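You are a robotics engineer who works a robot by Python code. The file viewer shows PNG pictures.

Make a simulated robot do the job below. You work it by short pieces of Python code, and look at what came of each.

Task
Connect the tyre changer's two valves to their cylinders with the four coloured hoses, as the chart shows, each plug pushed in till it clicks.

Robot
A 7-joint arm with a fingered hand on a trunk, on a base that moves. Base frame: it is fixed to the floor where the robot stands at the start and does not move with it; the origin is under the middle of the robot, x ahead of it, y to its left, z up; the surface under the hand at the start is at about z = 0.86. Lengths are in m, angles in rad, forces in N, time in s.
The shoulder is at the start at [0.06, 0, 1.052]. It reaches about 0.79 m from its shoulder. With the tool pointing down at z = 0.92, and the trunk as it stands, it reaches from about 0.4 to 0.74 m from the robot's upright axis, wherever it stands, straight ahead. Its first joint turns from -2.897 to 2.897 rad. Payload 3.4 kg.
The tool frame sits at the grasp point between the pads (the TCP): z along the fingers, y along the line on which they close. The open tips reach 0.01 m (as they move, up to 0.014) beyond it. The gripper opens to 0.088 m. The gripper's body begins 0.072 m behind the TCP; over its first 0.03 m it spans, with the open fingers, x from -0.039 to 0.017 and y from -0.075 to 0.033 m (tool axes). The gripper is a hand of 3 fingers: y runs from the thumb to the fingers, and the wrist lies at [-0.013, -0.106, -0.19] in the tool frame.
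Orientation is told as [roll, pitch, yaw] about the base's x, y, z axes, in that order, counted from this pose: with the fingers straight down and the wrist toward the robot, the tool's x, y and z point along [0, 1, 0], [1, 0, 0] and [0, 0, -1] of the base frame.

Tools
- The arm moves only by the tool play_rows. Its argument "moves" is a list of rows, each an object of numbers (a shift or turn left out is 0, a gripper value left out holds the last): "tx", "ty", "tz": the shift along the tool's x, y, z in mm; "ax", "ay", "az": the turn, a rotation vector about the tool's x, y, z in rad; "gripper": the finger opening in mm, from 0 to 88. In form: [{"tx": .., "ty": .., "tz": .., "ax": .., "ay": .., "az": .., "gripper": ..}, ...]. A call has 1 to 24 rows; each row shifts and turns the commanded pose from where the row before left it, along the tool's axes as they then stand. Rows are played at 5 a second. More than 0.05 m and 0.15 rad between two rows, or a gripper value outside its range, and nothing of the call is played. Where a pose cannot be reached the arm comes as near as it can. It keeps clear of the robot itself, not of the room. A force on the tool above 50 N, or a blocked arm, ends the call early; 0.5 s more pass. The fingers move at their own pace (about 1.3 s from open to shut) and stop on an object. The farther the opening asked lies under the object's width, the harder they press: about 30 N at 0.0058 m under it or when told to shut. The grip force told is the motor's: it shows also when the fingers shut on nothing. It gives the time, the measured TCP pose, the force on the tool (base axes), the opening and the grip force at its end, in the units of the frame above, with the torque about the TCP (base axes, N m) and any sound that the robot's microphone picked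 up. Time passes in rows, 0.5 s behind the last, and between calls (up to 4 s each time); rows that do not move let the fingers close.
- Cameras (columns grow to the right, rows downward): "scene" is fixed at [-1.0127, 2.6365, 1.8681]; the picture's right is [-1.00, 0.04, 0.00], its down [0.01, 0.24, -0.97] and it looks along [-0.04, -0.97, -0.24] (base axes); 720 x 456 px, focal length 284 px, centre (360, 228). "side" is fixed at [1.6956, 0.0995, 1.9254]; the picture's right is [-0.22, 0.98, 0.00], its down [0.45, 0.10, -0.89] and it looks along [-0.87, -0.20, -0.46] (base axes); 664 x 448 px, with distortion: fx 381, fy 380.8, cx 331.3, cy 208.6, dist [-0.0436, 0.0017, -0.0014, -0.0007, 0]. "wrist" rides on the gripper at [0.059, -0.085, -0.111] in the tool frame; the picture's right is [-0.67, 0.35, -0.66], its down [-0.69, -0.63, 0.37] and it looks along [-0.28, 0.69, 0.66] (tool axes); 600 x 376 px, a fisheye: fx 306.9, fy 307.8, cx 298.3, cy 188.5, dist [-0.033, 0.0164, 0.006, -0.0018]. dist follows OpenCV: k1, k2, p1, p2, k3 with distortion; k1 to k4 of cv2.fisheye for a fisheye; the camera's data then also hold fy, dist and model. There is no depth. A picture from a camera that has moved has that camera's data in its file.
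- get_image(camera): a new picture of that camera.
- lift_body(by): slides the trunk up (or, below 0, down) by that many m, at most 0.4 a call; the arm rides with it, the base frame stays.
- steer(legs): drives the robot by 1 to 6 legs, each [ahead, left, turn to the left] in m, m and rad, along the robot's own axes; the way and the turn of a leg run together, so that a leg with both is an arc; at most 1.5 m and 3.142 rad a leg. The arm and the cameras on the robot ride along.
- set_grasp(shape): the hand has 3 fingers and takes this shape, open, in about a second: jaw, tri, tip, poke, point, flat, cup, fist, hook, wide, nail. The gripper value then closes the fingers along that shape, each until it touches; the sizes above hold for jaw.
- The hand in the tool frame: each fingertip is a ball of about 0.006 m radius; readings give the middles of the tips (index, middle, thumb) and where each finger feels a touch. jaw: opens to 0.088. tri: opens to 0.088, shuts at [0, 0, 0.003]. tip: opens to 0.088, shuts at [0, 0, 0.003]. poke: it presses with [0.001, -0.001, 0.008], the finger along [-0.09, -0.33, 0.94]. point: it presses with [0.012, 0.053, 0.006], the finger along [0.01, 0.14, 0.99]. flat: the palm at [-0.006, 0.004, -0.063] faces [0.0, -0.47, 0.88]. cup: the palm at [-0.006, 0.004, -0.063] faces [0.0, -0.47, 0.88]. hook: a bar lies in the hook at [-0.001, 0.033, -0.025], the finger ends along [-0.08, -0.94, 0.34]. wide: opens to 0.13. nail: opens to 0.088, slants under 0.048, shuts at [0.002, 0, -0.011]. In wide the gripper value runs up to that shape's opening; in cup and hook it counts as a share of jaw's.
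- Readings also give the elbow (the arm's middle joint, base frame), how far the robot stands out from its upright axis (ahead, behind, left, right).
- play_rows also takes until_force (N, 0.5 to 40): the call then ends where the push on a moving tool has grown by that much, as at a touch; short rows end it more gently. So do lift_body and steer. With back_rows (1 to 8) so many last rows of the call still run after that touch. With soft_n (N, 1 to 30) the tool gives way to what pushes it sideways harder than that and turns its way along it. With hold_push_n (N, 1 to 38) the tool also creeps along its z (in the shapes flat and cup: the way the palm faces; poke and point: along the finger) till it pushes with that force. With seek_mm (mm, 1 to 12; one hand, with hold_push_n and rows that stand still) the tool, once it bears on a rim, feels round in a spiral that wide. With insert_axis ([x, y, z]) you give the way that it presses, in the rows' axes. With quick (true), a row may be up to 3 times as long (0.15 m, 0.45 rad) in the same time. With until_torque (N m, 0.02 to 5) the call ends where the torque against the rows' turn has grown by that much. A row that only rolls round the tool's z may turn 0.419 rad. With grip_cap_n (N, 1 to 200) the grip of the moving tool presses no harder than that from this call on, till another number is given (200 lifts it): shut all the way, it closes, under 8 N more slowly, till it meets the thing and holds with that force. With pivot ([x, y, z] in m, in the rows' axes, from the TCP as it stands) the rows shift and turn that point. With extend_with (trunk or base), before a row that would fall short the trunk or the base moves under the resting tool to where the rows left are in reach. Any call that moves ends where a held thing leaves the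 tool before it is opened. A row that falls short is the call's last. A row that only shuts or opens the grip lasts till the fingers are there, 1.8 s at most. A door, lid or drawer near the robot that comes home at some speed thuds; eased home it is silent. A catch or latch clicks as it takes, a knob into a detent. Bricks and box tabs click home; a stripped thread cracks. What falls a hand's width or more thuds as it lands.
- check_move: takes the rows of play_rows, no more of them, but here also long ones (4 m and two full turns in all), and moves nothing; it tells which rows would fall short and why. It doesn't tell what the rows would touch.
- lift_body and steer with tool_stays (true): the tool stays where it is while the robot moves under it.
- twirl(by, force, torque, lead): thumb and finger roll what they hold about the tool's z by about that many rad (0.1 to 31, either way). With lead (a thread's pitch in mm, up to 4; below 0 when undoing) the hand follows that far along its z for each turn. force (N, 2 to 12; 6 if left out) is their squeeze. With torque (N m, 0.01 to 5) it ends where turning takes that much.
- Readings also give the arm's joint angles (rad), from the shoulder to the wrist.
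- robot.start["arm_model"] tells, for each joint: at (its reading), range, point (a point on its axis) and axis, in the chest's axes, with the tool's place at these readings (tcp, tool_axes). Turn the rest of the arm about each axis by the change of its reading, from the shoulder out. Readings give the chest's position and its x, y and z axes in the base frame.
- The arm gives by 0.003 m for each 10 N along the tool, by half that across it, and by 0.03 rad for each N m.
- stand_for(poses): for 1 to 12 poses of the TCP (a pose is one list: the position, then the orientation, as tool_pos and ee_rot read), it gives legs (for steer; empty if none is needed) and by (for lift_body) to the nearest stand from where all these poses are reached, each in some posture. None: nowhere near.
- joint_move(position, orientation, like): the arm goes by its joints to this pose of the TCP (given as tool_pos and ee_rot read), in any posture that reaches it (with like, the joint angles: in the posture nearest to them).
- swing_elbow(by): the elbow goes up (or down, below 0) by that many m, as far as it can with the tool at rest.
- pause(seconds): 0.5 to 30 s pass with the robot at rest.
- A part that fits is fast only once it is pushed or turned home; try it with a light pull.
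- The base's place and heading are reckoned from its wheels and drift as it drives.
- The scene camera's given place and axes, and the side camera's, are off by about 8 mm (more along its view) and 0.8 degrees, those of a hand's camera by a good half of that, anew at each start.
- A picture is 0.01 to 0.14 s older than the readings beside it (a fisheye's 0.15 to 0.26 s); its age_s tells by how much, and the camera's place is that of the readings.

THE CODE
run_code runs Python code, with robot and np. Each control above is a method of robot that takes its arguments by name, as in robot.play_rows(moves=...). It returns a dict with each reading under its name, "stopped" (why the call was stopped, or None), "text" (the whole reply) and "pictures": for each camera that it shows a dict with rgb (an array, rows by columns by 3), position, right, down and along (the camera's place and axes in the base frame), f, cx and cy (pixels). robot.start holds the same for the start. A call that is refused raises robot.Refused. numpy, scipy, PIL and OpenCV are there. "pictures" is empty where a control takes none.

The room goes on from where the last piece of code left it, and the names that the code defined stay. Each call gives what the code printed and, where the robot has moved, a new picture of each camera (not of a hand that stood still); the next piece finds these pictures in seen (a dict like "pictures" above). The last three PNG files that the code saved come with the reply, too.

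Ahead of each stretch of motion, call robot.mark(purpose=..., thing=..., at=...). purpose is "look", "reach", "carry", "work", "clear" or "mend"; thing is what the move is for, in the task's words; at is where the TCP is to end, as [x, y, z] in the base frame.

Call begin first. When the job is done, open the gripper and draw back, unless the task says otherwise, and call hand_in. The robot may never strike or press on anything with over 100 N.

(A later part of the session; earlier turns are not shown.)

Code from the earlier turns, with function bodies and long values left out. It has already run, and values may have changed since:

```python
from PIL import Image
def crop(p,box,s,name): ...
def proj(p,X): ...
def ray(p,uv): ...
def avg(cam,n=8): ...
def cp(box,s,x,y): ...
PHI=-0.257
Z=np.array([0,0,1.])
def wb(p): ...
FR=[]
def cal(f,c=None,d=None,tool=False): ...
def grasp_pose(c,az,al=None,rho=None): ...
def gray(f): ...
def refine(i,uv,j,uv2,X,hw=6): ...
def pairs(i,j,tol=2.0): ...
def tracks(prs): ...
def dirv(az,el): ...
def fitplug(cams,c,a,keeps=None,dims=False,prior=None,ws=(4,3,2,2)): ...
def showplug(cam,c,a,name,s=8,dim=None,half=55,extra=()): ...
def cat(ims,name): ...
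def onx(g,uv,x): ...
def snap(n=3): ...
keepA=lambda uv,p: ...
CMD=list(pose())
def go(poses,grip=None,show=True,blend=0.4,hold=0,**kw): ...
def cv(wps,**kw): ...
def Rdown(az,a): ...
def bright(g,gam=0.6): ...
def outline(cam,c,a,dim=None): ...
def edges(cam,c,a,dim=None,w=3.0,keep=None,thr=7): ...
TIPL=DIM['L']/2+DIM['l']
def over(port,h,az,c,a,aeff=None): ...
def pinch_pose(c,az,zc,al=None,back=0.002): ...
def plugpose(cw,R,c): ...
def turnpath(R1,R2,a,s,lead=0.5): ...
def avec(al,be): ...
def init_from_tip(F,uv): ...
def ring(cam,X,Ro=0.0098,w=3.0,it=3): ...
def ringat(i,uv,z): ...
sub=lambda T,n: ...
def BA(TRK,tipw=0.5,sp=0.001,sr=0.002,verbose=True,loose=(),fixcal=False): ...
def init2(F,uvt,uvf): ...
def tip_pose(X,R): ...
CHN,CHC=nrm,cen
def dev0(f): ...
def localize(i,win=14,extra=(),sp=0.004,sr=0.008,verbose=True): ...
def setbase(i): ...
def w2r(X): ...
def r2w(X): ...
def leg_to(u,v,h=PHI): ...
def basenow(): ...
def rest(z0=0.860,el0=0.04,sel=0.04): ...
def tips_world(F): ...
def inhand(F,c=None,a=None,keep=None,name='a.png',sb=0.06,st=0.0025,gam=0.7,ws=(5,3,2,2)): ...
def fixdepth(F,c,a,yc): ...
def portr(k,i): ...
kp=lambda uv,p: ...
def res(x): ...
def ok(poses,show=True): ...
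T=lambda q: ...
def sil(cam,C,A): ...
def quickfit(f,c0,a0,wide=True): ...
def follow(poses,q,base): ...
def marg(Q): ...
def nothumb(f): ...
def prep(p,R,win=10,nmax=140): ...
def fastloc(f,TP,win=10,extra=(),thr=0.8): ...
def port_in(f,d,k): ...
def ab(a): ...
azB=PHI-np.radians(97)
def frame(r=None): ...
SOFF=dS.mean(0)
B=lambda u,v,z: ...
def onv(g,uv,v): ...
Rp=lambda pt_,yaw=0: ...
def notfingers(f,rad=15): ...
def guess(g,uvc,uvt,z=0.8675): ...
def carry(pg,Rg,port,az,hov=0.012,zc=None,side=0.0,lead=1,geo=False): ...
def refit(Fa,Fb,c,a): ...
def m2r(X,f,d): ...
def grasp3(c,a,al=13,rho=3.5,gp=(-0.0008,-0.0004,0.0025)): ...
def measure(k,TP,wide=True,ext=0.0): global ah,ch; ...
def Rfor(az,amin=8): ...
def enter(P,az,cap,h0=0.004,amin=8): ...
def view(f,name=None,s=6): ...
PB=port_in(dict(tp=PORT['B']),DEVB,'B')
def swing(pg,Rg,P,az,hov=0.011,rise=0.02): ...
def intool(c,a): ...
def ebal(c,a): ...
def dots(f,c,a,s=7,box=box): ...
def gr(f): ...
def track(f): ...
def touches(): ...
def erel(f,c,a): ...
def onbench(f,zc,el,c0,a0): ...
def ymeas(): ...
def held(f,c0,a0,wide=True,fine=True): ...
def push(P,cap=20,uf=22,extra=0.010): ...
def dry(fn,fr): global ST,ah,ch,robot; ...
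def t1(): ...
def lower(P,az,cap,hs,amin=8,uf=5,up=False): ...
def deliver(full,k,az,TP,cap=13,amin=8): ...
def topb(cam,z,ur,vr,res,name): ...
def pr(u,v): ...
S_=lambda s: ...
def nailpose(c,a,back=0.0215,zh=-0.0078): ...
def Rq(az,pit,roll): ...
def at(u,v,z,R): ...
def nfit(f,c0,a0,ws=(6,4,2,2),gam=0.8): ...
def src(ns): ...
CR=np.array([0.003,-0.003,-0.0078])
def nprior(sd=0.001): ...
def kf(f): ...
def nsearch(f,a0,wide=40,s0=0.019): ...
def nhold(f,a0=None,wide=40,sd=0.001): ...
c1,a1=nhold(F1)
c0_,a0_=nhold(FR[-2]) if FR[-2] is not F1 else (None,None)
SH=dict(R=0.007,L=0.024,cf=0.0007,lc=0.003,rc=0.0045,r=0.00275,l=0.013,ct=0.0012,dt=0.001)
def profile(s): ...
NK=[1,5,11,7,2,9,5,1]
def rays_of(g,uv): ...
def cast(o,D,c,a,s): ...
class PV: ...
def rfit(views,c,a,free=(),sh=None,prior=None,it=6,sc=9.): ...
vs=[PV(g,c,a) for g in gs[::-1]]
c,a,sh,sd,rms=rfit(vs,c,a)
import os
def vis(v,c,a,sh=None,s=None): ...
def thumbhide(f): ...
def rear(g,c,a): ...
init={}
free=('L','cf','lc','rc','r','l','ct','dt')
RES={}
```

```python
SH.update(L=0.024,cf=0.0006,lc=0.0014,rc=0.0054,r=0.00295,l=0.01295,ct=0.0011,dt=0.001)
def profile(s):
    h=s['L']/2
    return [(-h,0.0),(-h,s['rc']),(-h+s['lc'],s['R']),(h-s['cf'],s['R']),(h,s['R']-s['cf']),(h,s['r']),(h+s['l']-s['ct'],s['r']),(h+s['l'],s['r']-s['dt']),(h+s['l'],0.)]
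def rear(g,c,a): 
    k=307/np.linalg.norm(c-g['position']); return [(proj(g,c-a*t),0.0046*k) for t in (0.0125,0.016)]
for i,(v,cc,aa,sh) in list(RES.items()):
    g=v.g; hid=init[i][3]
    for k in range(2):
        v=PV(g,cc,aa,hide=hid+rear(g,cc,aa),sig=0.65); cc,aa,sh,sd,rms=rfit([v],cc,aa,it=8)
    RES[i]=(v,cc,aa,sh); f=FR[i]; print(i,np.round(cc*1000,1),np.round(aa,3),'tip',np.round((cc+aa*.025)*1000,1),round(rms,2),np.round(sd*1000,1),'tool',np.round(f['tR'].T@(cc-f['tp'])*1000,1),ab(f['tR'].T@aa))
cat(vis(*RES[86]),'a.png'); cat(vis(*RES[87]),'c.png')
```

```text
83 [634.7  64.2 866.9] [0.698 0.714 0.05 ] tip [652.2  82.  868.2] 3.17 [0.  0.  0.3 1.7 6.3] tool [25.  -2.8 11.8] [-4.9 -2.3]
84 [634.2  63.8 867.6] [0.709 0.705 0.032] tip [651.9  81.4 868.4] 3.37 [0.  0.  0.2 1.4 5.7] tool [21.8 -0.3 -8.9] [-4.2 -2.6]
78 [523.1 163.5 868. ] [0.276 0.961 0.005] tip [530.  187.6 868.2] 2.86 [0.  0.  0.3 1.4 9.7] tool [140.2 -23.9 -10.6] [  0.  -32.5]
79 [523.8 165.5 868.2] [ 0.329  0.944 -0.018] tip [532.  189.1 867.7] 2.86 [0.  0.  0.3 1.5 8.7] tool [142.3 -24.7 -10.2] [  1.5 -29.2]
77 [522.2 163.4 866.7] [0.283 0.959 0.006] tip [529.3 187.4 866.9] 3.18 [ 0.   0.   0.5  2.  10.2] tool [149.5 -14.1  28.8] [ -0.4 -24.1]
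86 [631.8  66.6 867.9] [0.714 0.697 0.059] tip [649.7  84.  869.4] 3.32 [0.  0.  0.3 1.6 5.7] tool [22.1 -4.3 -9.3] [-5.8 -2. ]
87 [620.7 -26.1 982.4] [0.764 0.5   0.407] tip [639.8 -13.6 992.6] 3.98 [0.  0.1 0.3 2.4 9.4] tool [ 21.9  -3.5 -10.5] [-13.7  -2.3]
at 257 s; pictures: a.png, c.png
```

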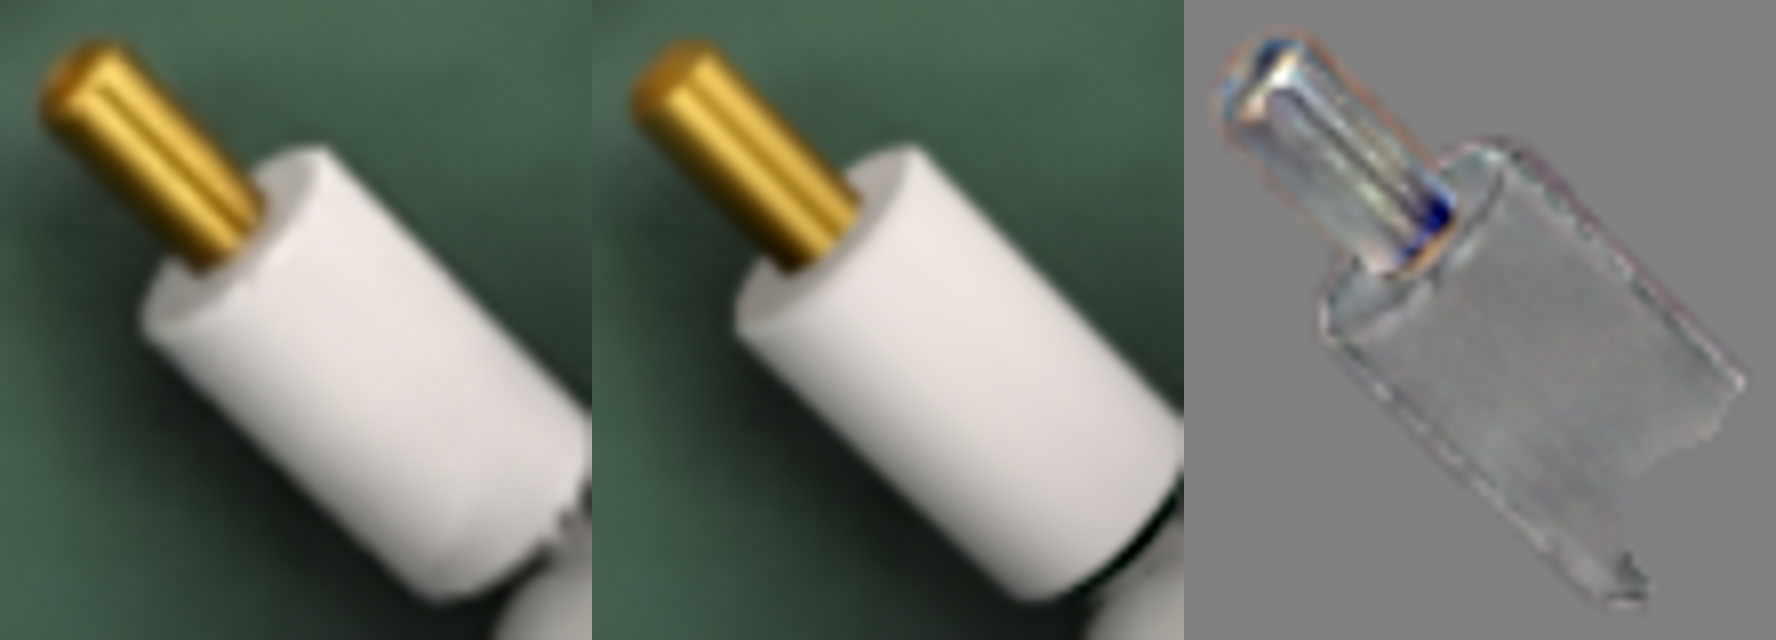

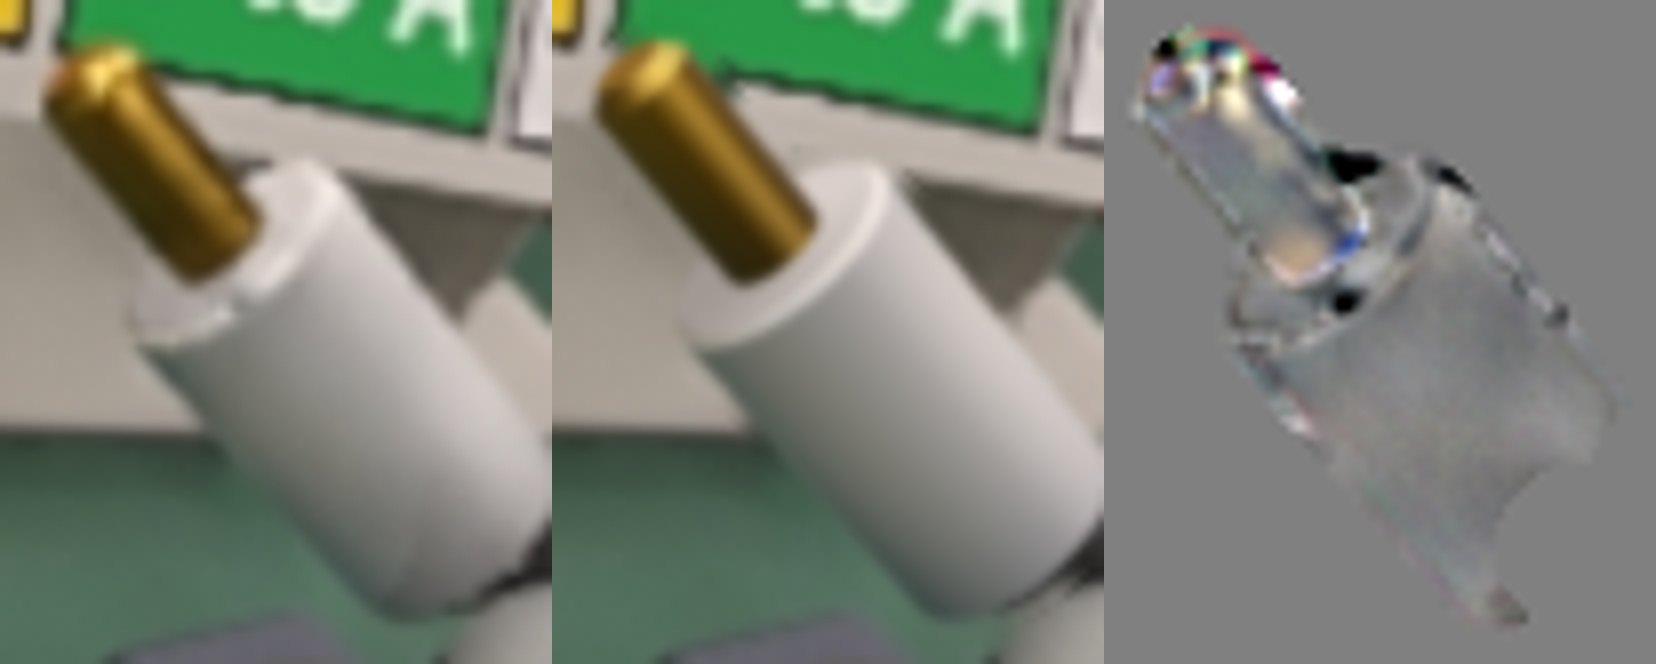

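```python
BOX={'plate':((0.467,0.645),(-0.31,0.12),(0.8,0.866)),'bench':((0.348,1.1),(-1,1),(0.8,0.860)),'v12':((0.48,0.535),(-0.045,0.054),(0.86,0.906)),'s12':((0.503,0.517),(0.05,0.076),(0.88,0.893)),
'v34':((0.483,0.54),(-0.25,-0.145),(0.86,0.906)),'s34':((0.508,0.522),(-0.15,-0.124),(0.88,0.893)),'cAB':((0.585,0.645),(-0.068,0.088),(0.86,0.927)),'rAB':((0.612,0.626),(0.08,0.111),(0.888,0.902)),
'cCD':((0.593,0.652),(-0.278,-0.128),(0.86,0.927)),'bin':((0.36,0.8),(-0.7,-0.39),(0.86,0.965))}
SPH={'cam':[((0.060,-0.092,-0.12),0.021),((0.06,-0.108,-0.142),0.021),((0.04,-0.11,-0.15),0.018)],'body':[((-0.011,0.005,-0.087),0.028),((-0.011,-0.048,-0.087),0.029),((-0.011,-0.055,-0.115),0.035)],
'wrist':[((-0.013,-0.08,-0.145),0.045),((-0.013,-0.106,-0.19),0.055)],'thumb':[((0.002,-0.03,-0.03),0.013),((0.0,-0.033,-0.055),0.018)],'fing':[((0.004,0.027,-0.035),0.011),((0.0,0.025,-0.06),0.014)]}
def clr(p,R):
    out=[]
    for n,L in SPH.items():
        for x,r in L:
            X=r2w(p+R@np.array(x)); q=wb(X)
            for b,(bu,bv,bz) in BOX.items():
                d=np.linalg.norm([max(lo-t,0,t-hi) for t,(lo,hi) in zip(q,(bu,bv,bz))])-r; out.append((d,n,b))
            if -0.25<q[1]<0.22: out.append((abs((X-CHC)@CHN)-r,n,'chart'))
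    d=min(out); return round(d[0]*1000),d[1],d[2]
def clrs(P): return min(clr(*w) for w in P)
def plugfit(f,a0=None,wide=40,c0=None,show=True):
    g=cal(f,tool=True)
    c,a=nsearch(f,np.array([1.,0,0]) if a0 is None else a0,wide) if c0 is None else (c0,a0)
    if c0 is None: c,a,_=fitplug([bright(g,0.8)],c,a,keeps=[kf(f)],prior=nprior(0.001),ws=(2.5,2))
    for k in range(2):
        v=PV(g,c,a,hide=thumbhide(f)+rear(g,c,a),sig=0.65); c,a,sh,sd,rms=rfit([v],c,a,it=7)
    k=c+a*(0.003-c[0])/a[0]
    print('plug',np.round(c*1000,1),ab(a),'tip',np.round((c+a*TIPL)*1000,1),'at nails',np.round(k*1000,1),'rms',round(rms,1),'sd',np.round(sd*1000,1)[[2,4]],'axis(bench)',np.round(wb(f['tR']@a),2))
    f['v']=v; f['plug']=(c,a); return c,a
ch,ah=np.array([0.0219,-0.003,-0.0075]),avec(0,0)
for al in (-10,0,5,10,15,20):
  for az in (-110,-97,-85,-70,-55):
    R=Rdown(PHI+np.radians(az),avec(al,0)); w=(PB-Z*0.013-R@(CR+avec(al,0)*0.044),R); print(al,az,clr(*w),end=' | ')
  print()
Rb=Rdown(azB,avec(5,-5)); W2=[at(0.605,0.04,1.03,Rq(20,-8,55)),at(0.615,-0.02,1.045,Rq(5,40,78)),at(0.622,-0.048,1.01,Rb)]
P2=cv(W2,step=0.025,astep=0.12); print(len(P2),ok(P2),[clr(*w) for w in P2])
```

```text
-10 -110 (-17, 'wrist', 'cAB') | -10 -97 (-13, 'wrist', 'cAB') | -10 -85 (-21, 'cam', 'v12') | -10 -70 (-21, 'cam', 'v12') | -10 -55 (-21, 'cam', 'v12') | 
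0 -110 (-14, 'cam', 'cAB') | 0 -97 (1, 'cam', 'v12') | 0 -85 (-21, 'cam', 'v12') | 0 -70 (-21, 'cam', 'v12') | 0 -55 (-21, 'cam', 'v12') | 
5 -110 (-15, 'cam', 'cAB') | 5 -97 (5, 'cam', 'v12') | 5 -85 (-15, 'cam', 'v12') | 5 -70 (-16, 'cam', 'v12') | 5 -55 (-16, 'cam', 'v12') | 
10 -110 (-14, 'cam', 'cAB') | 10 -97 (12, 'cam', 'v12') | 10 -85 (-5, 'cam', 'v12') | 10 -70 (-6, 'cam', 'v12') | 10 -55 (-6, 'cam', 'v12') | 
15 -110 (-12, 'cam', 'cAB') | 15 -97 (15, 'cam', 'cAB') | 15 -85 (6, 'cam', 'v12') | 15 -70 (5, 'cam', 'v12') | 15 -55 (5, 'cam', 'v12') | 
20 -110 (-3, 'cam', 'cAB') | 20 -97 (18, 'cam', 'cAB') | 20 -85 (17, 'cam', 'v12') | 20 -70 (15, 'cam', 'v12') | 20 -55 (15, 'cam', 'v12') | 
20 True [(65, 'thumb', 'cAB'), (65, 'thumb', 'cAB'), (69, 'thumb', 'cAB'), (76, 'thumb', 'cAB'), (80, 'thumb', 'cAB'), (82, 'thumb', 'cAB'), (84, 'thumb', 'cAB'), (86, 'body', 'cAB'), (75, 'cam', 'cAB'), (61, 'cam', 'cAB'), (47, 'cam', 'cAB'), (32, 'cam', 'cAB'), (18, 'cam', 'cAB'), (15, 'cam', 'cAB'), (13, 'cam', 'cAB'), (12, 'cam', 'cAB'), (13, 'cam', 'cAB'), (17, 'cam', 'cAB'), (21, 'cam', 'cAB'), (22, 'cam', 'cAB')]
at 257 s; pictures: scene, wrist, side
```

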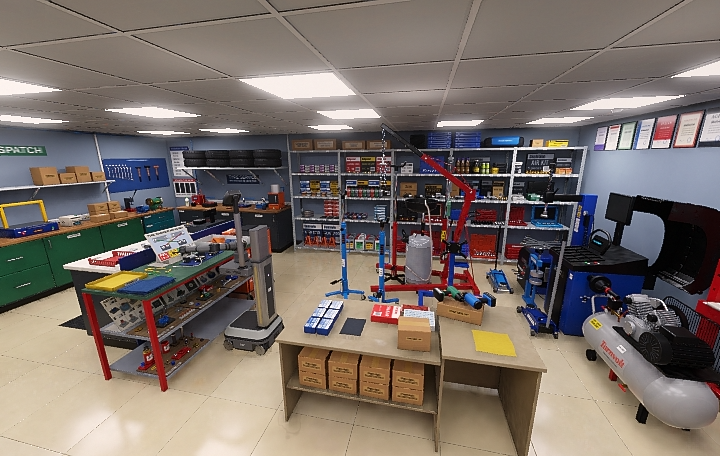

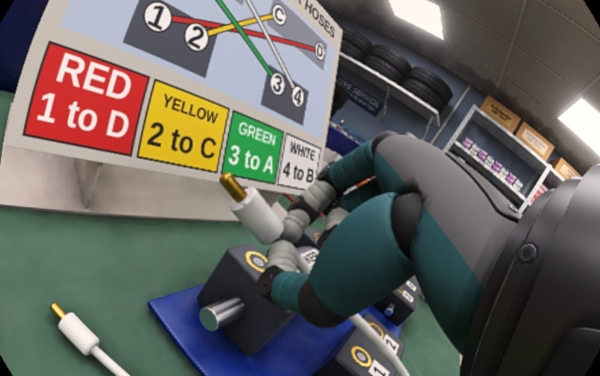

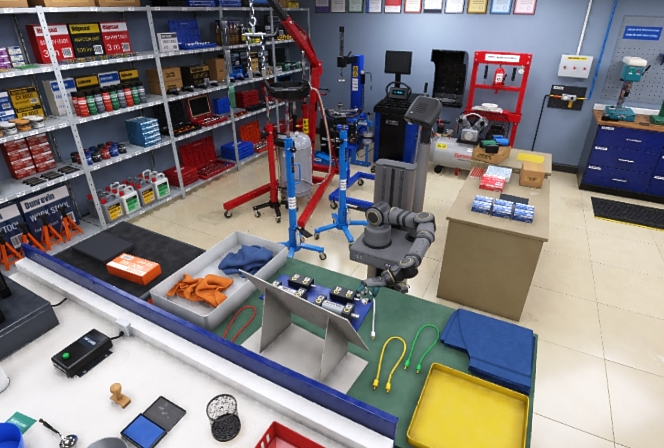

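```python
W2=[at(0.605,0.04,1.03,Rq(20,-8,55)),at(0.615,-0.02,1.052,Rq(5,40,78))]
P2=cv(W2,step=0.025,astep=0.12); print(len(P2),ok(P2),clrs(P2))
r=go(P2,hold=1)
f=snap(); F2=f
c2,a2=plugfit(f)
cat(vis(f['v'],c2,a2),'a.png')
s=avg('side',4); crop(s,(280,230,460,350),6,'s.png')
sc=avg('scene',4); crop(sc,(130,215,260,300),8,'sc.png')
```

```text
14 True (23, 'cam', 'cAB')
time_s: 259.9
contact_force: [0.5, -0.3, -1.3]
moment: [0.01, -0.06, 0.01]
finger_gap: 0.0
grasp_force: 3.5
fingertips: [[0.0034, 0.0053, -0.0086], [-0.0082, -0.0027, -0.0461], [0.0018, -0.0102, -0.0092]]
joint angles: [2.225, -1.374, 2.03, 1.066, -0.867, 1.29, 1.255]
elbow: [0.2772, 0.0902, 1.0883]
at [ 0.5876 -0.1826  1.0562] off mm [0.7 1.4 1.8] rot [-0.006 -0.003 -0.004]
search [-23.   11.   19.5  -0.5   1.5] 25.9
fit n [36] rms px 0.36 sd mm/mrad [ 0.2  0.7  0.8 26.2 29.9]
plug [ 20.6   1.5 -12.1] [-18.8  16.1] tip [ 43.4   8.5 -19.9] at nails [ 3.  -3.8 -6.1] rms 3.6 sd [0.6 8.2] axis(bench) [ 0.89  0.32 -0.32]
at 261 s; pictures: scene, wrist, side, a.png, s.png, sc.png
```

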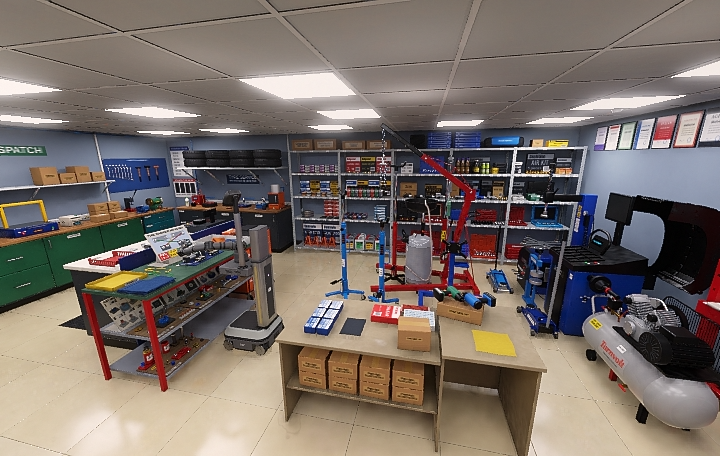

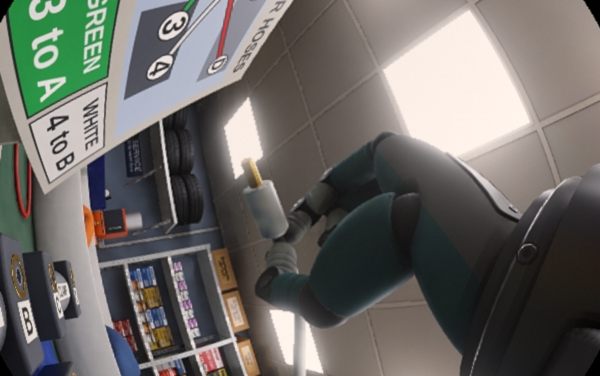

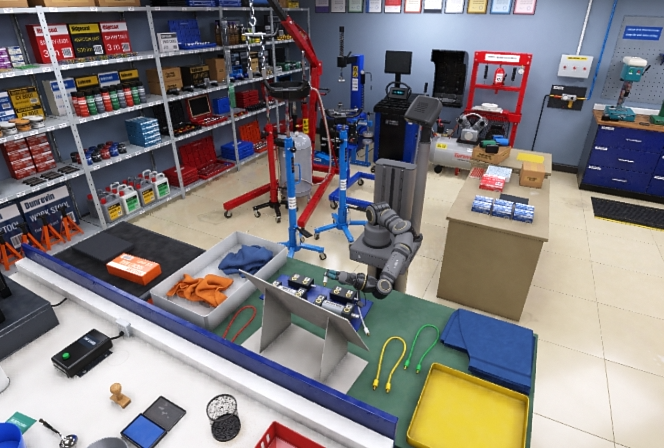

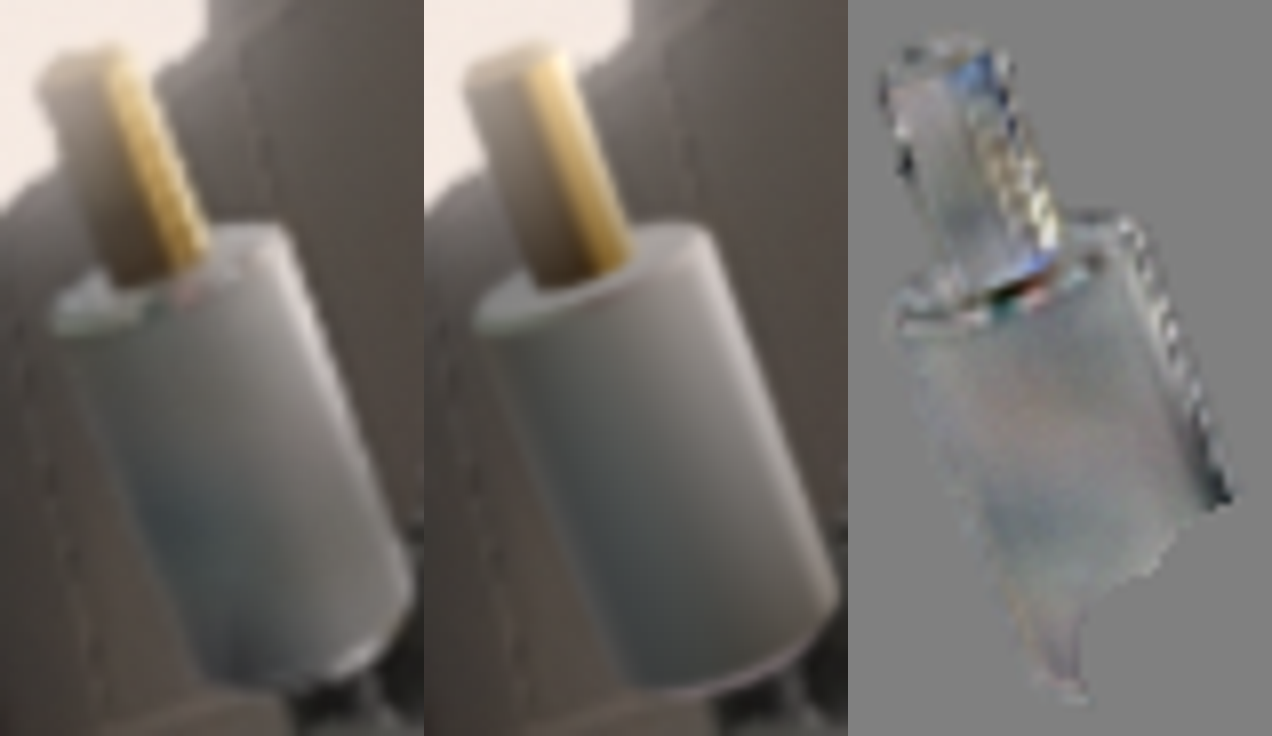

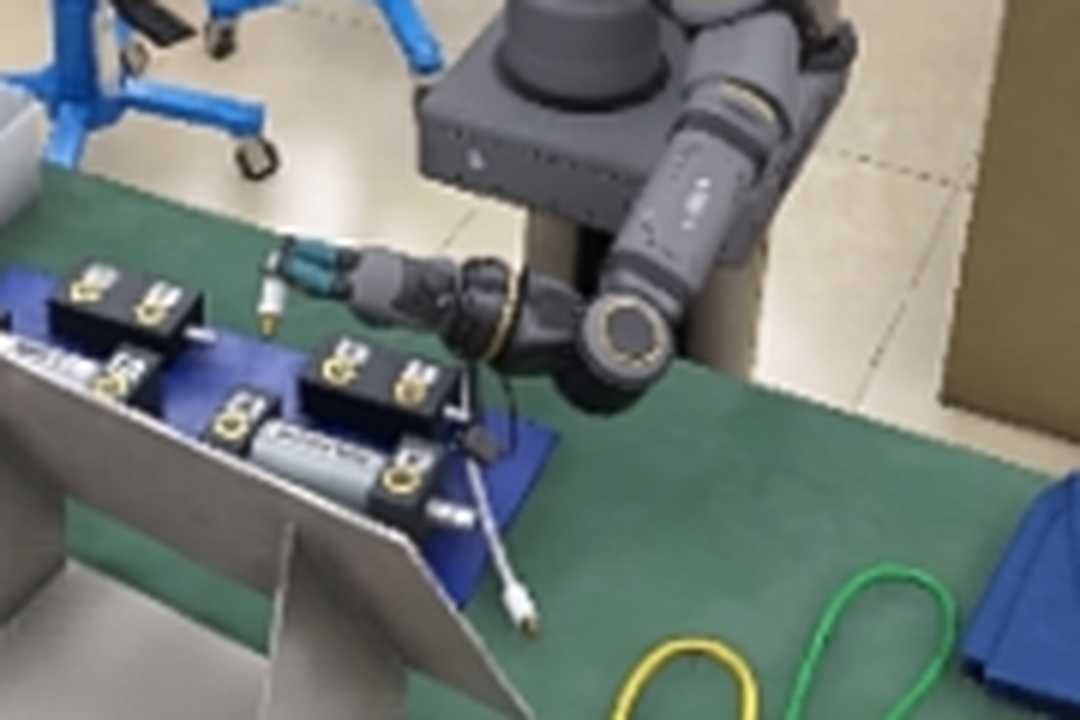

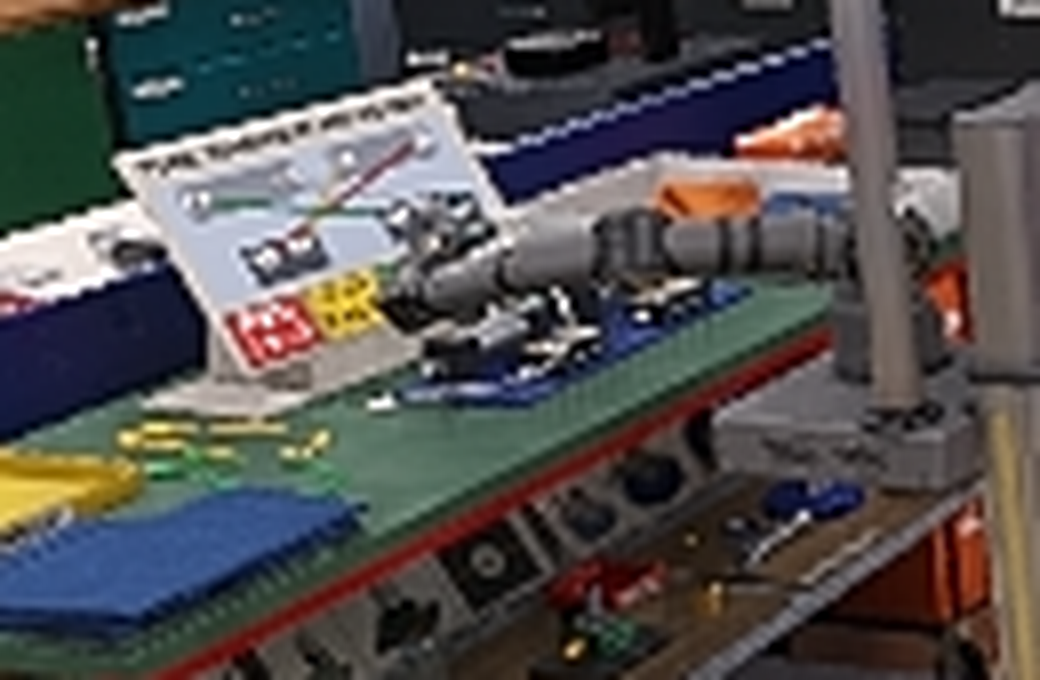

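```python
for be in (16,24):
 for al in (-20,-12,-5,3,10):
  for az in (-97,-85,-70,-55,-40,-25):
    R=Rdown(PHI+np.radians(az),avec(al,be)); w=(PB-Z*0.013-R@(CR+avec(al,be)*0.044),R); print(al,az,clr(*w),end=' | ')
  print()
print(wb(CMD[1][:,0]),wb(CMD[1][:,1]),wb(CMD[1][:,2]))
for az in (-97,-85,-70,-55,-40,-25):
    R=Rdown(PHI+np.radians(az),avec(0,16)); P=cv([(PB+Z*0.03-R@(CR+avec(0,16)*0.044),R),(PB-Z*0.013-R@(CR+avec(0,16)*0.044),R)]); print(az,len(P),ok(P),clrs(P))
Image.fromarray(bright(F2,0.7)['rgb']).resize((1200,752),Image.LANCZOS).save('w.png')
```

```text
-20 -97 (-18, 'wrist', 'cAB') | -20 -85 (-21, 'cam', 'v12') | -20 -70 (-21, 'cam', 'v12') | -20 -55 (-21, 'cam', 'v12') | -20 -40 (-7, 'body', 'cAB') | -20 -25 (-6, 'fing', 'cAB') | 
-12 -97 (-11, 'cam', 'v12') | -12 -85 (-21, 'cam', 'v12') | -12 -70 (-21, 'cam', 'v12') | -12 -55 (-21, 'cam', 'v12') | -12 -40 (-4, 'cam', 'v12') | -12 -25 (1, 'fing', 'cAB') | 
-5 -97 (-1, 'cam', 'v12') | -5 -85 (-9, 'cam', 'v12') | -5 -70 (-9, 'cam', 'v12') | -5 -55 (-9, 'cam', 'v12') | -5 -40 (-2, 'cam', 'v12') | -5 -25 (7, 'fing', 'cAB') | 
3 -97 (13, 'cam', 'v12') | 3 -85 (6, 'cam', 'v12') | 3 -70 (6, 'cam', 'v12') | 3 -55 (6, 'cam', 'v12') | 3 -40 (9, 'cam', 'v12') | 3 -25 (12, 'fing', 'cAB') | 
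10 -97 (17, 'fing', 'cAB') | 10 -85 (15, 'fing', 'cAB') | 10 -70 (15, 'fing', 'cAB') | 10 -55 (15, 'fing', 'cAB') | 10 -40 (15, 'fing', 'cAB') | 10 -25 (15, 'fing', 'cAB') | 
-20 -97 (-13, 'body', 'cAB') | -20 -85 (-17, 'cam', 'v12') | -20 -70 (-17, 'cam', 'v12') | -20 -55 (-17, 'cam', 'v12') | -20 -40 (-9, 'fing', 'cAB') | -20 -25 (-9, 'fing', 'cAB') | 
-12 -97 (-3, 'body', 'cAB') | -12 -85 (-6, 'cam', 'v12') | -12 -70 (-6, 'cam', 'v12') | -12 -55 (-5, 'cam', 'v12') | -12 -40 (-2, 'fing', 'cAB') | -12 -25 (-2, 'fing', 'cAB') | 
-5 -97 (6, 'body', 'cAB') | -5 -85 (4, 'fing', 'cAB') | -5 -70 (4, 'fing', 'cAB') | -5 -55 (4, 'fing', 'cAB') | -5 -40 (4, 'fing', 'cAB') | -5 -25 (4, 'fing', 'cAB') | 
3 -97 (10, 'fing', 'cAB') | 3 -85 (8, 'fing', 'cAB') | 3 -70 (8, 'fing', 'cAB') | 3 -55 (8, 'fing', 'cAB') | 3 -40 (8, 'fing', 'cAB') | 3 -25 (8, 'fing', 'cAB') | 
10 -97 (12, 'fing', 'cAB') | 10 -85 (11, 'fing', 'cAB') | 10 -70 (11, 'fing', 'cAB') | 10 -55 (11, 'fing', 'cAB') | 10 -40 (11, 'fing', 'cAB') | 10 -25 (11, 'fing', 'cAB') | 
[ 0.76425013  0.06438653 -0.64169783] [ 0.64304528 -0.15188941  0.75061467] [-0.04913763 -0.98629812 -0.15748495]
-97 12 True (7, 'cam', 'v12')
-85 12 True (0, 'cam', 'v12')
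-70 12 True (0, 'cam', 'v12')
-55 13 True (1, 'cam', 'v12')
would fall short: row 12 (row 12: joint 3, 5 at its end (1 is at the shoulder); short by 0.005 m and 0.07 rad; another posture of the arm reaches the last pose; with extend_with the robot looks for a place from which the rows are in reach)
-40 14 False (5, 'cam', 'v12')
would fall short: row 12, 13, 14 (row 12: joint 5 at its end (1 is at the shoulder); short by 0.006 m and 0.122 rad; another posture of the arm reaches the last pose; with extend_with the robot looks for a place from which the rows are in reach)
-25 16 False (9, 'cam', 'cAB')
at 261 s; pictures: scene, wrist, side, w.png
```

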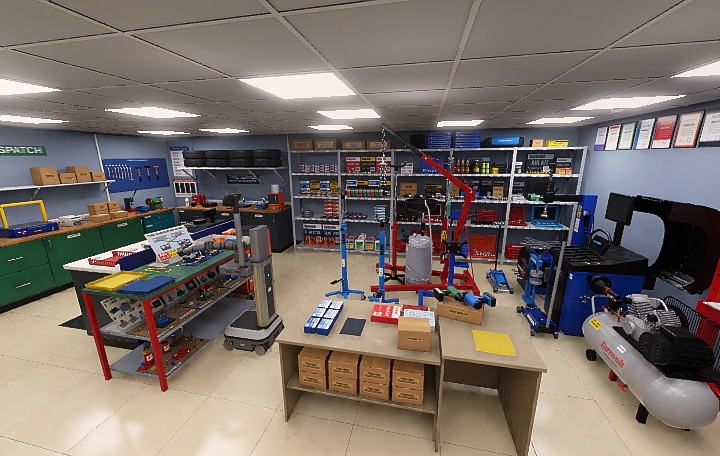

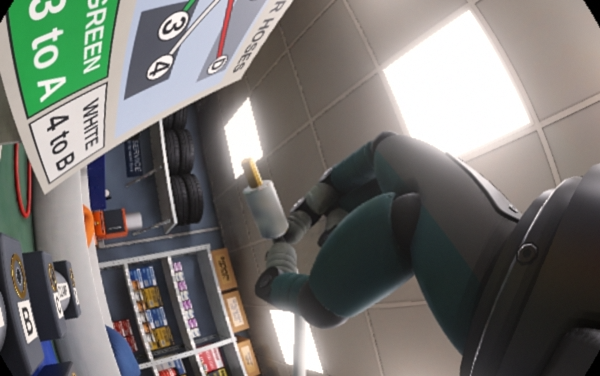

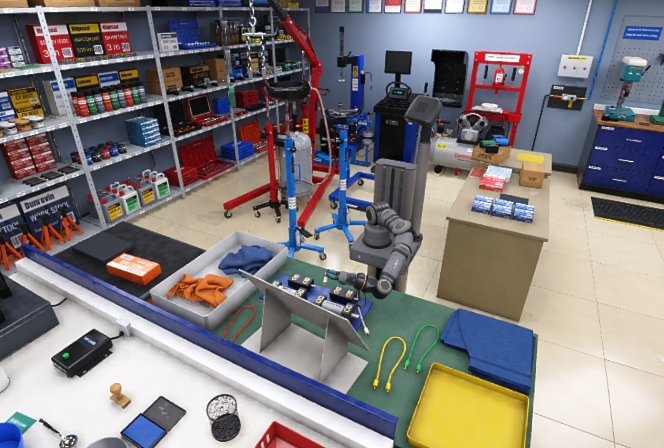

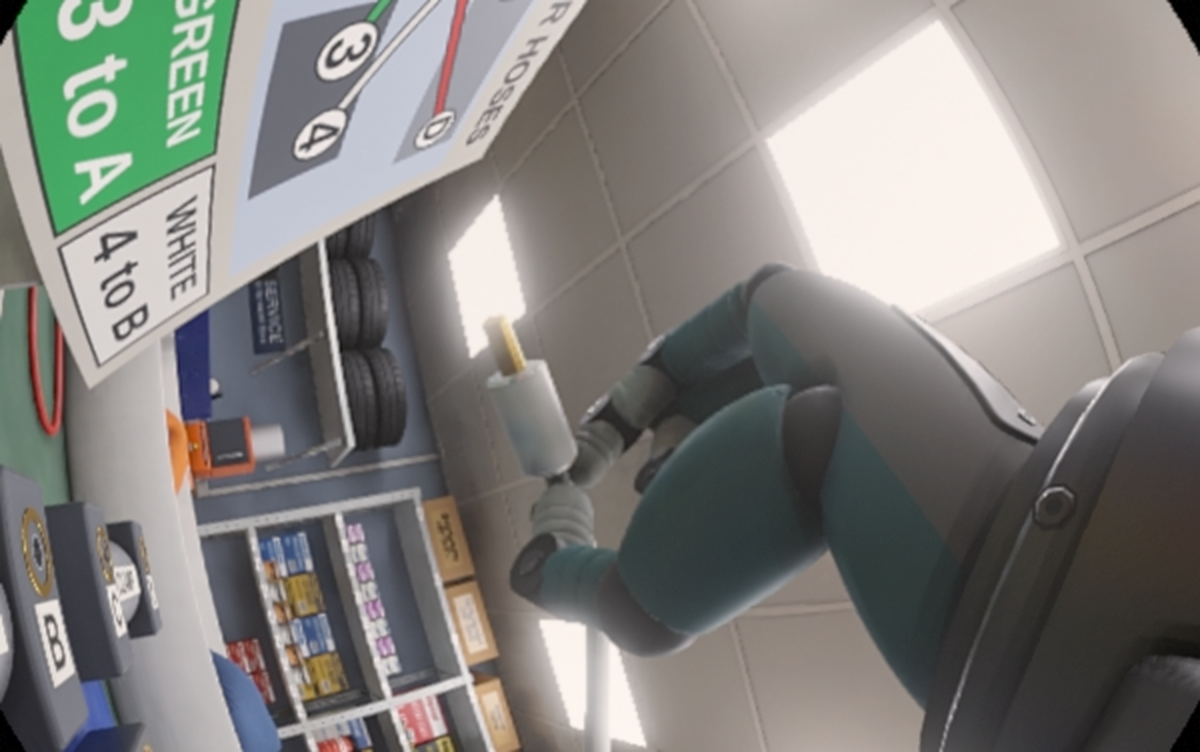

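```python
def hpose(X,az,al,be):
    """tool pose with a plug held at (al,be) standing upright, its tip at X"""
    a=avec(al,be); R=Rdown(PHI+np.radians(az),a); return X-R@(np.array([0.003,-0.0035,-0.0063])+a*0.044),R
P3=cv([hpose(PB+Z*0.035,-75,5,16)],step=0.02,astep=0.11); print(len(P3),ok(P3),[clr(*w)[0] for w in P3])
r=go(P3,hold=1)
f=snap(); F3=f
c3,a3=plugfit(f,a2)
cat(vis(f['v'],c3,a3),'a.png')
s=avg('side',4); crop(s,(280,230,460,350),6,'s.png')
Image.fromarray(bright(f,0.7)['rgb']).resize((1200,752),Image.LANCZOS).save('w.png')
```

```text
13 True [21, 15, 11, 14, 20, 29, 34, 35, 38, 42, 48, 54, 58]
time_s: 264.2
contact_force: [-0.2, 0.2, -0.7]
moment: [0.02, -0.02, 0.02]
finger_gap: 0.0
grasp_force: 3.9
fingertips: [[0.0034, 0.0053, -0.0086], [-0.0073, -0.0035, -0.0463], [0.0017, -0.0092, -0.0108]]
touch: [[0.0069, 0.0048, -0.0088], -, -]
joint angles: [2.143, -0.932, 2.157, 1.627, -1.206, 0.475, 0.48]
elbow: [0.2353, 0.0826, 1.1918]
at [ 0.5951 -0.2145  1.0076] off mm [0.9 1.  0.7] rot [-0.004 -0.001  0.002]
search [-1.8 31.1 20.  -1.   1. ] 34.2
fit n [49] rms px 0.34 sd mm/mrad [ 0.1  0.4  0.4 12.7 15.4]
plug [19.9  5.1 -8.2] [-12.   22.8] tip [ 42.5  14.8 -13. ] at nails [ 3.  -2.1 -4.6] rms 4.3 sd [0.3 7.4] axis(bench) [ 0.05  0.29 -0.96]
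at 264 s; pictures: scene, wrist, side, a.png, s.png, w.png
```

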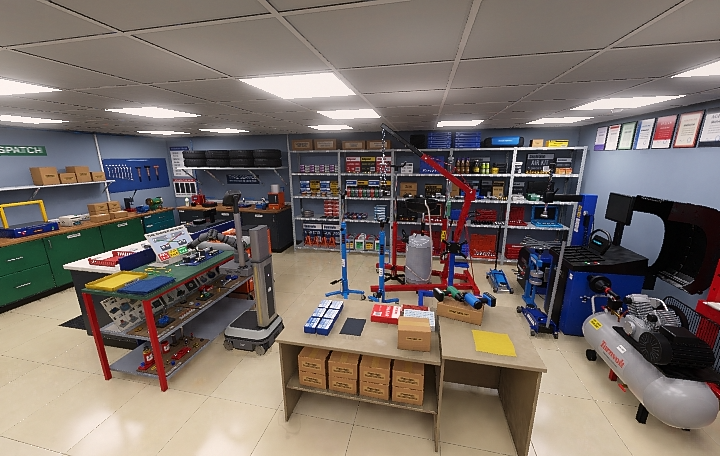

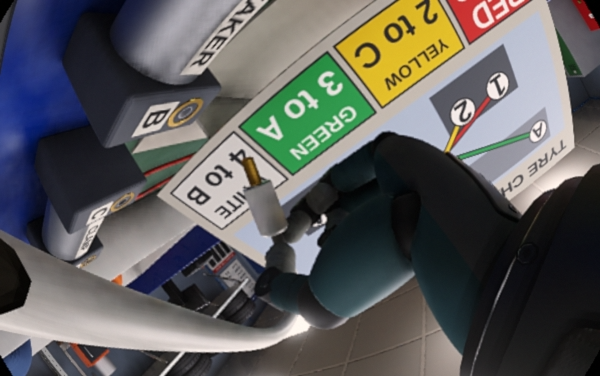

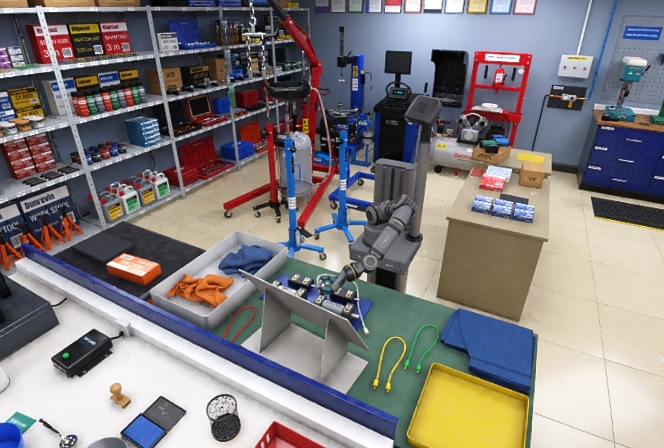

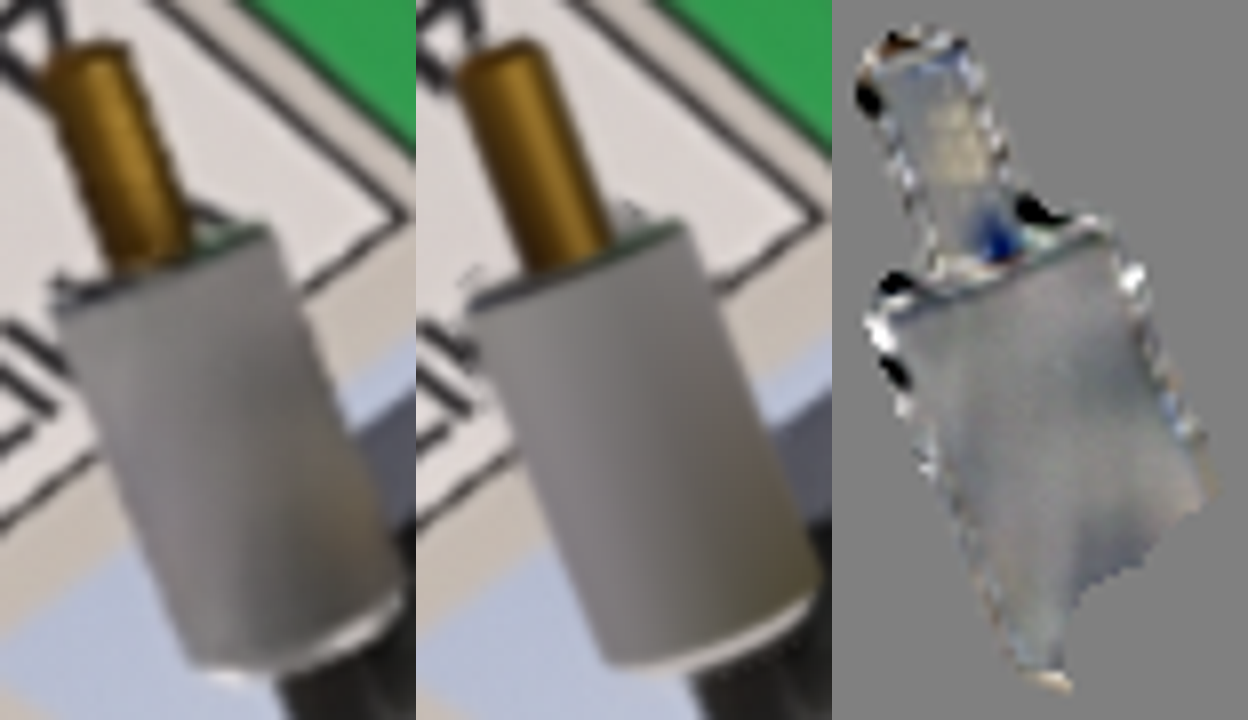

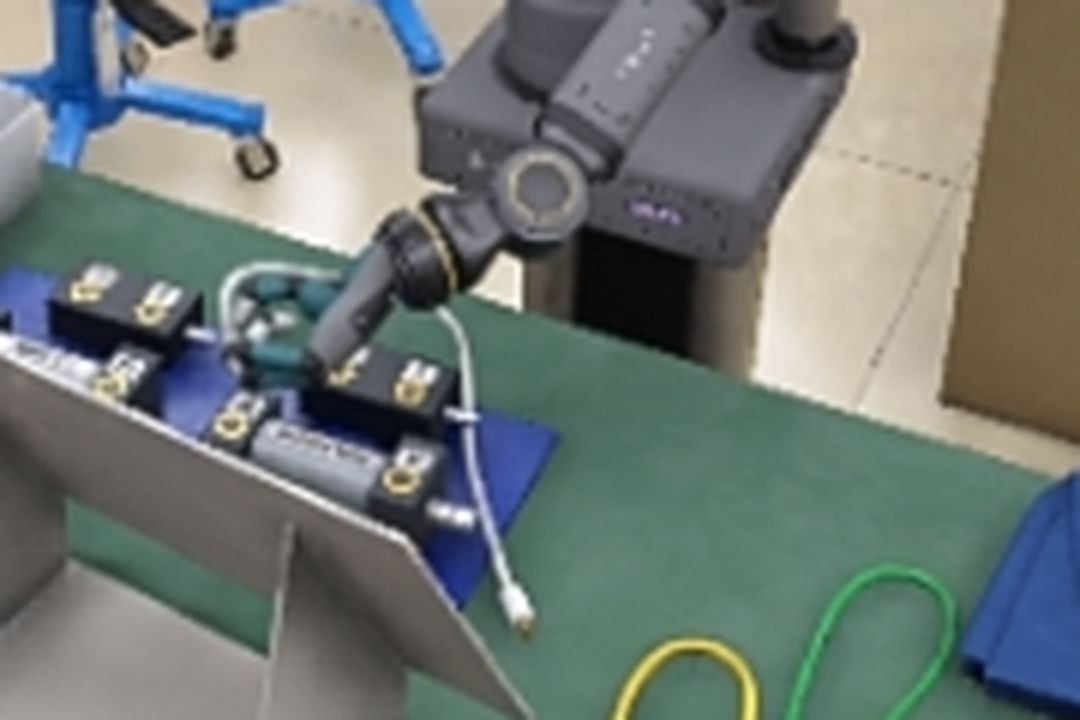

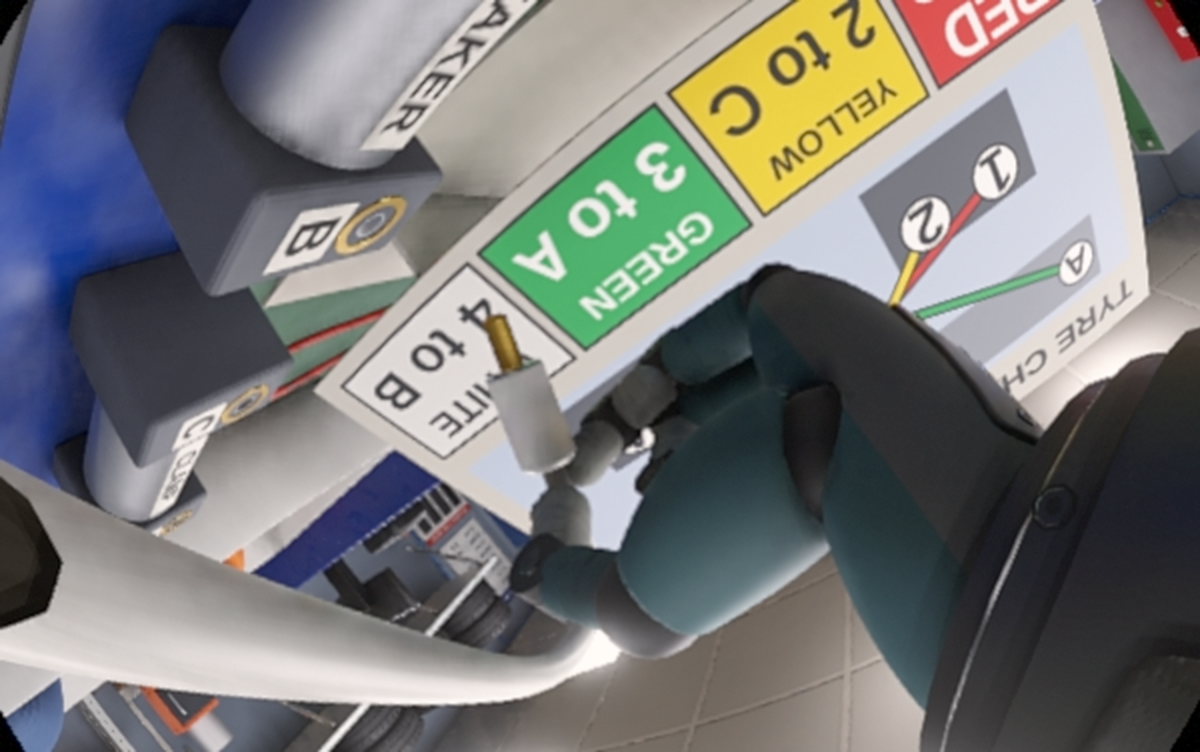

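```python
for gam in (1.0,1.5,2.2):
  for sig in (0.55,0.7):
    out=[]
    for i in (84,86,87,88,89):
        f=FR[i]; g=cal(f,tool=True)
        if i in RES: cc,aa=f['tR'].T@(RES[i][1]-f['tp']),f['tR'].T@RES[i][2]
        else: cc,aa=f['plug']
        v=PV(g,cc,aa,hide=(thumbhide(f) if i>84 else [])+rear(g,cc,aa),sig=sig,gam=gam); cc,aa,sh,sd,rms=rfit([v],cc,aa,it=6)
        k=cc+aa*(0.003-cc[0])/aa[0]; out.append('%d k%s %s tipd %.1f rms %.2f'%(i,np.round(k[1:]*1000,1),ab(aa),np.linalg.norm(cc+aa*TIPL-g['position'])*1000,rms))
    print(gam,sig); print('   '+'\n   '.join(out))
i3=[i for i,x in enumerate(FR) if x is F3][0]; d=localize(i3); P=port_in(F3,d,'B'); print(P-PB)
g=cal(F3); uv,rr,n=ring(bright(g),P,Ro=0.0112); print(uv,proj(g,P),rr,n)
```

```text
1.0 0.55
   84 k[ 0.3 -7.9] [-4.1 -2.5] tipd 132.2 rms 3.53
   86 k[-4.3 -8.3] [-5.5 -1.9] tipd 128.5 rms 3.40
   87 k[-3.  -6.4] [-13.4  -2.3] tipd 125.9 rms 4.02
   88 k[-4.1 -6.4] [-18.7  16.1] tipd 132.0 rms 3.67
   89 k[-2.3 -4.7] [-13.3  21.5] tipd 140.3 rms 4.24
1.0 0.7
   84 k[ 0.7 -7.4] [-4.2 -2.6] tipd 132.8 rms 3.31
   86 k[-3.5 -7.1] [-5.9 -2.1] tipd 129.6 rms 3.32
   87 k[-2.8 -6.1] [-13.6  -2.2] tipd 126.1 rms 3.94
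   88 k[-3.8 -6.1] [-18.8  16.1] tipd 132.5 rms 3.53
   89 k[-2.3 -4.8] [-12.7  21.9] tipd 140.6 rms 4.18
1.5 0.55
   84 k[ 0.8 -7.3] [-3.9 -2.3] tipd 133.2 rms 3.58
   86 k[-3.7 -7.5] [-5.2 -1.6] tipd 129.8 rms 3.57
   87 k[-2.9 -6.3] [-13.5  -2.3] tipd 126.0 rms 4.10
   88 k[-4.2 -6.5] [-18.6  16.1] tipd 132.0 rms 3.85
   89 k[-2.4 -4.8] [-13.8  21. ] tipd 139.6 rms 4.19
1.5 0.7
   84 k[ 1.1 -6.8] [-4.1 -2.4] tipd 133.6 rms 3.42
   86 k[-2.9 -6.3] [-6.  -2.1] tipd 130.6 rms 3.53
   87 k[-2.9 -6.2] [-12.9  -1.9] tipd 126.7 rms 3.99
   88 k[-4.2 -6.4] [-18.6  16.3] tipd 132.1 rms 3.74
   89 k[-2.3 -4.8] [-13.3  21.3] tipd 140.0 rms 4.10
2.2 0.55
   84 k[ 1.3 -6.5] [-3.8 -2.2] tipd 134.3 rms 3.59
   86 k[-3.2 -6.8] [-5.1 -1.6] tipd 130.8 rms 3.70
   87 k[-3.2 -6.4] [-13.2  -1.9] tipd 126.1 rms 4.05
   88 k[-4.2 -6.5] [-18.2  16.6] tipd 132.5 rms 3.88
   89 k[-2.4 -4.8] [-14.2  20.5] tipd 139.1 rms 3.86
2.2 0.7
   84 k[ 1.6 -6.1] [-4.1 -2.3] tipd 134.6 rms 3.57
   86 k[-2.  -5.1] [-6.4 -2.4] tipd 131.8 rms 3.74
   87 k[-3.  -6.1] [-13.1  -1.7] tipd 126.6 rms 3.93
   88 k[-3.5 -5.9] [-18.3  16.3] tipd 133.2 rms 3.83
   89 k[-2.3 -4.8] [-14.1  20.6] tipd 139.3 rms 3.76
localized 423 inl 397 med px 0.24 dev [-1.5  0.9  0.9  0.6 -0.4  4.1] sd [0.1 0.1 0.1 0.6 0.9 0.8] extra []
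[ 0.00199309  0.00025715 -0.00084342]
[184.78331289 112.38016992] [184.13237989 112.00180946] 0.010990699369769936 48
at 264 s; pictures: none, as the robot has not moved
```

```python
g=cal(F3)
pairs=[((560,660),(565,686)),((500,655),(500,702)),((420,634),(412,704)),((340,604),(322,696)),((260,575),(225,685)),((160,535),(110,670)),((60,490),(5,655))]
for p1,p2 in pairs:
    d1=ray(g,cp((0,0),2,*p1)); d2=ray(g,cp((0,0),2,*p2)); an=np.arccos(d1@d2); m=(d1+d2)/np.linalg.norm(d1+d2); X=g['position']+m*0.0035/np.sin(an/2)
    print(np.round(wb(r2w(X)),3),'tool',np.round(F3['tR'].T@(X-F3['tp'])*1000))
print('lens',np.round(wb(r2w(g['position'])),3))
print(SOFF)
s=avg('side',8); sc=avg('scene',8); crop(sc,(160,220,240,290),14,'sc.png'); crop(s,(305,260,385,340),13,'s.png')
```

```text
[ 0.609 -0.075  1.044] tool [-29. -35.  11.]
[ 0.56  -0.034  1.013] tool [ 15. -60. -39.]
[ 0.539 -0.016  0.998] tool [ 36. -70. -60.]
[ 0.528 -0.007  0.989] tool [ 46. -75. -71.]
[ 0.522 -0.001  0.984] tool [ 53. -79. -78.]
[0.515 0.004 0.98 ] tool [ 59. -82. -84.]
[0.511 0.007 0.977] tool [ 63. -84. -89.]
lens [0.507 0.034 0.984]
[ 0.90466721 -0.59746678]
at 264 s; pictures: sc.png, s.png
```

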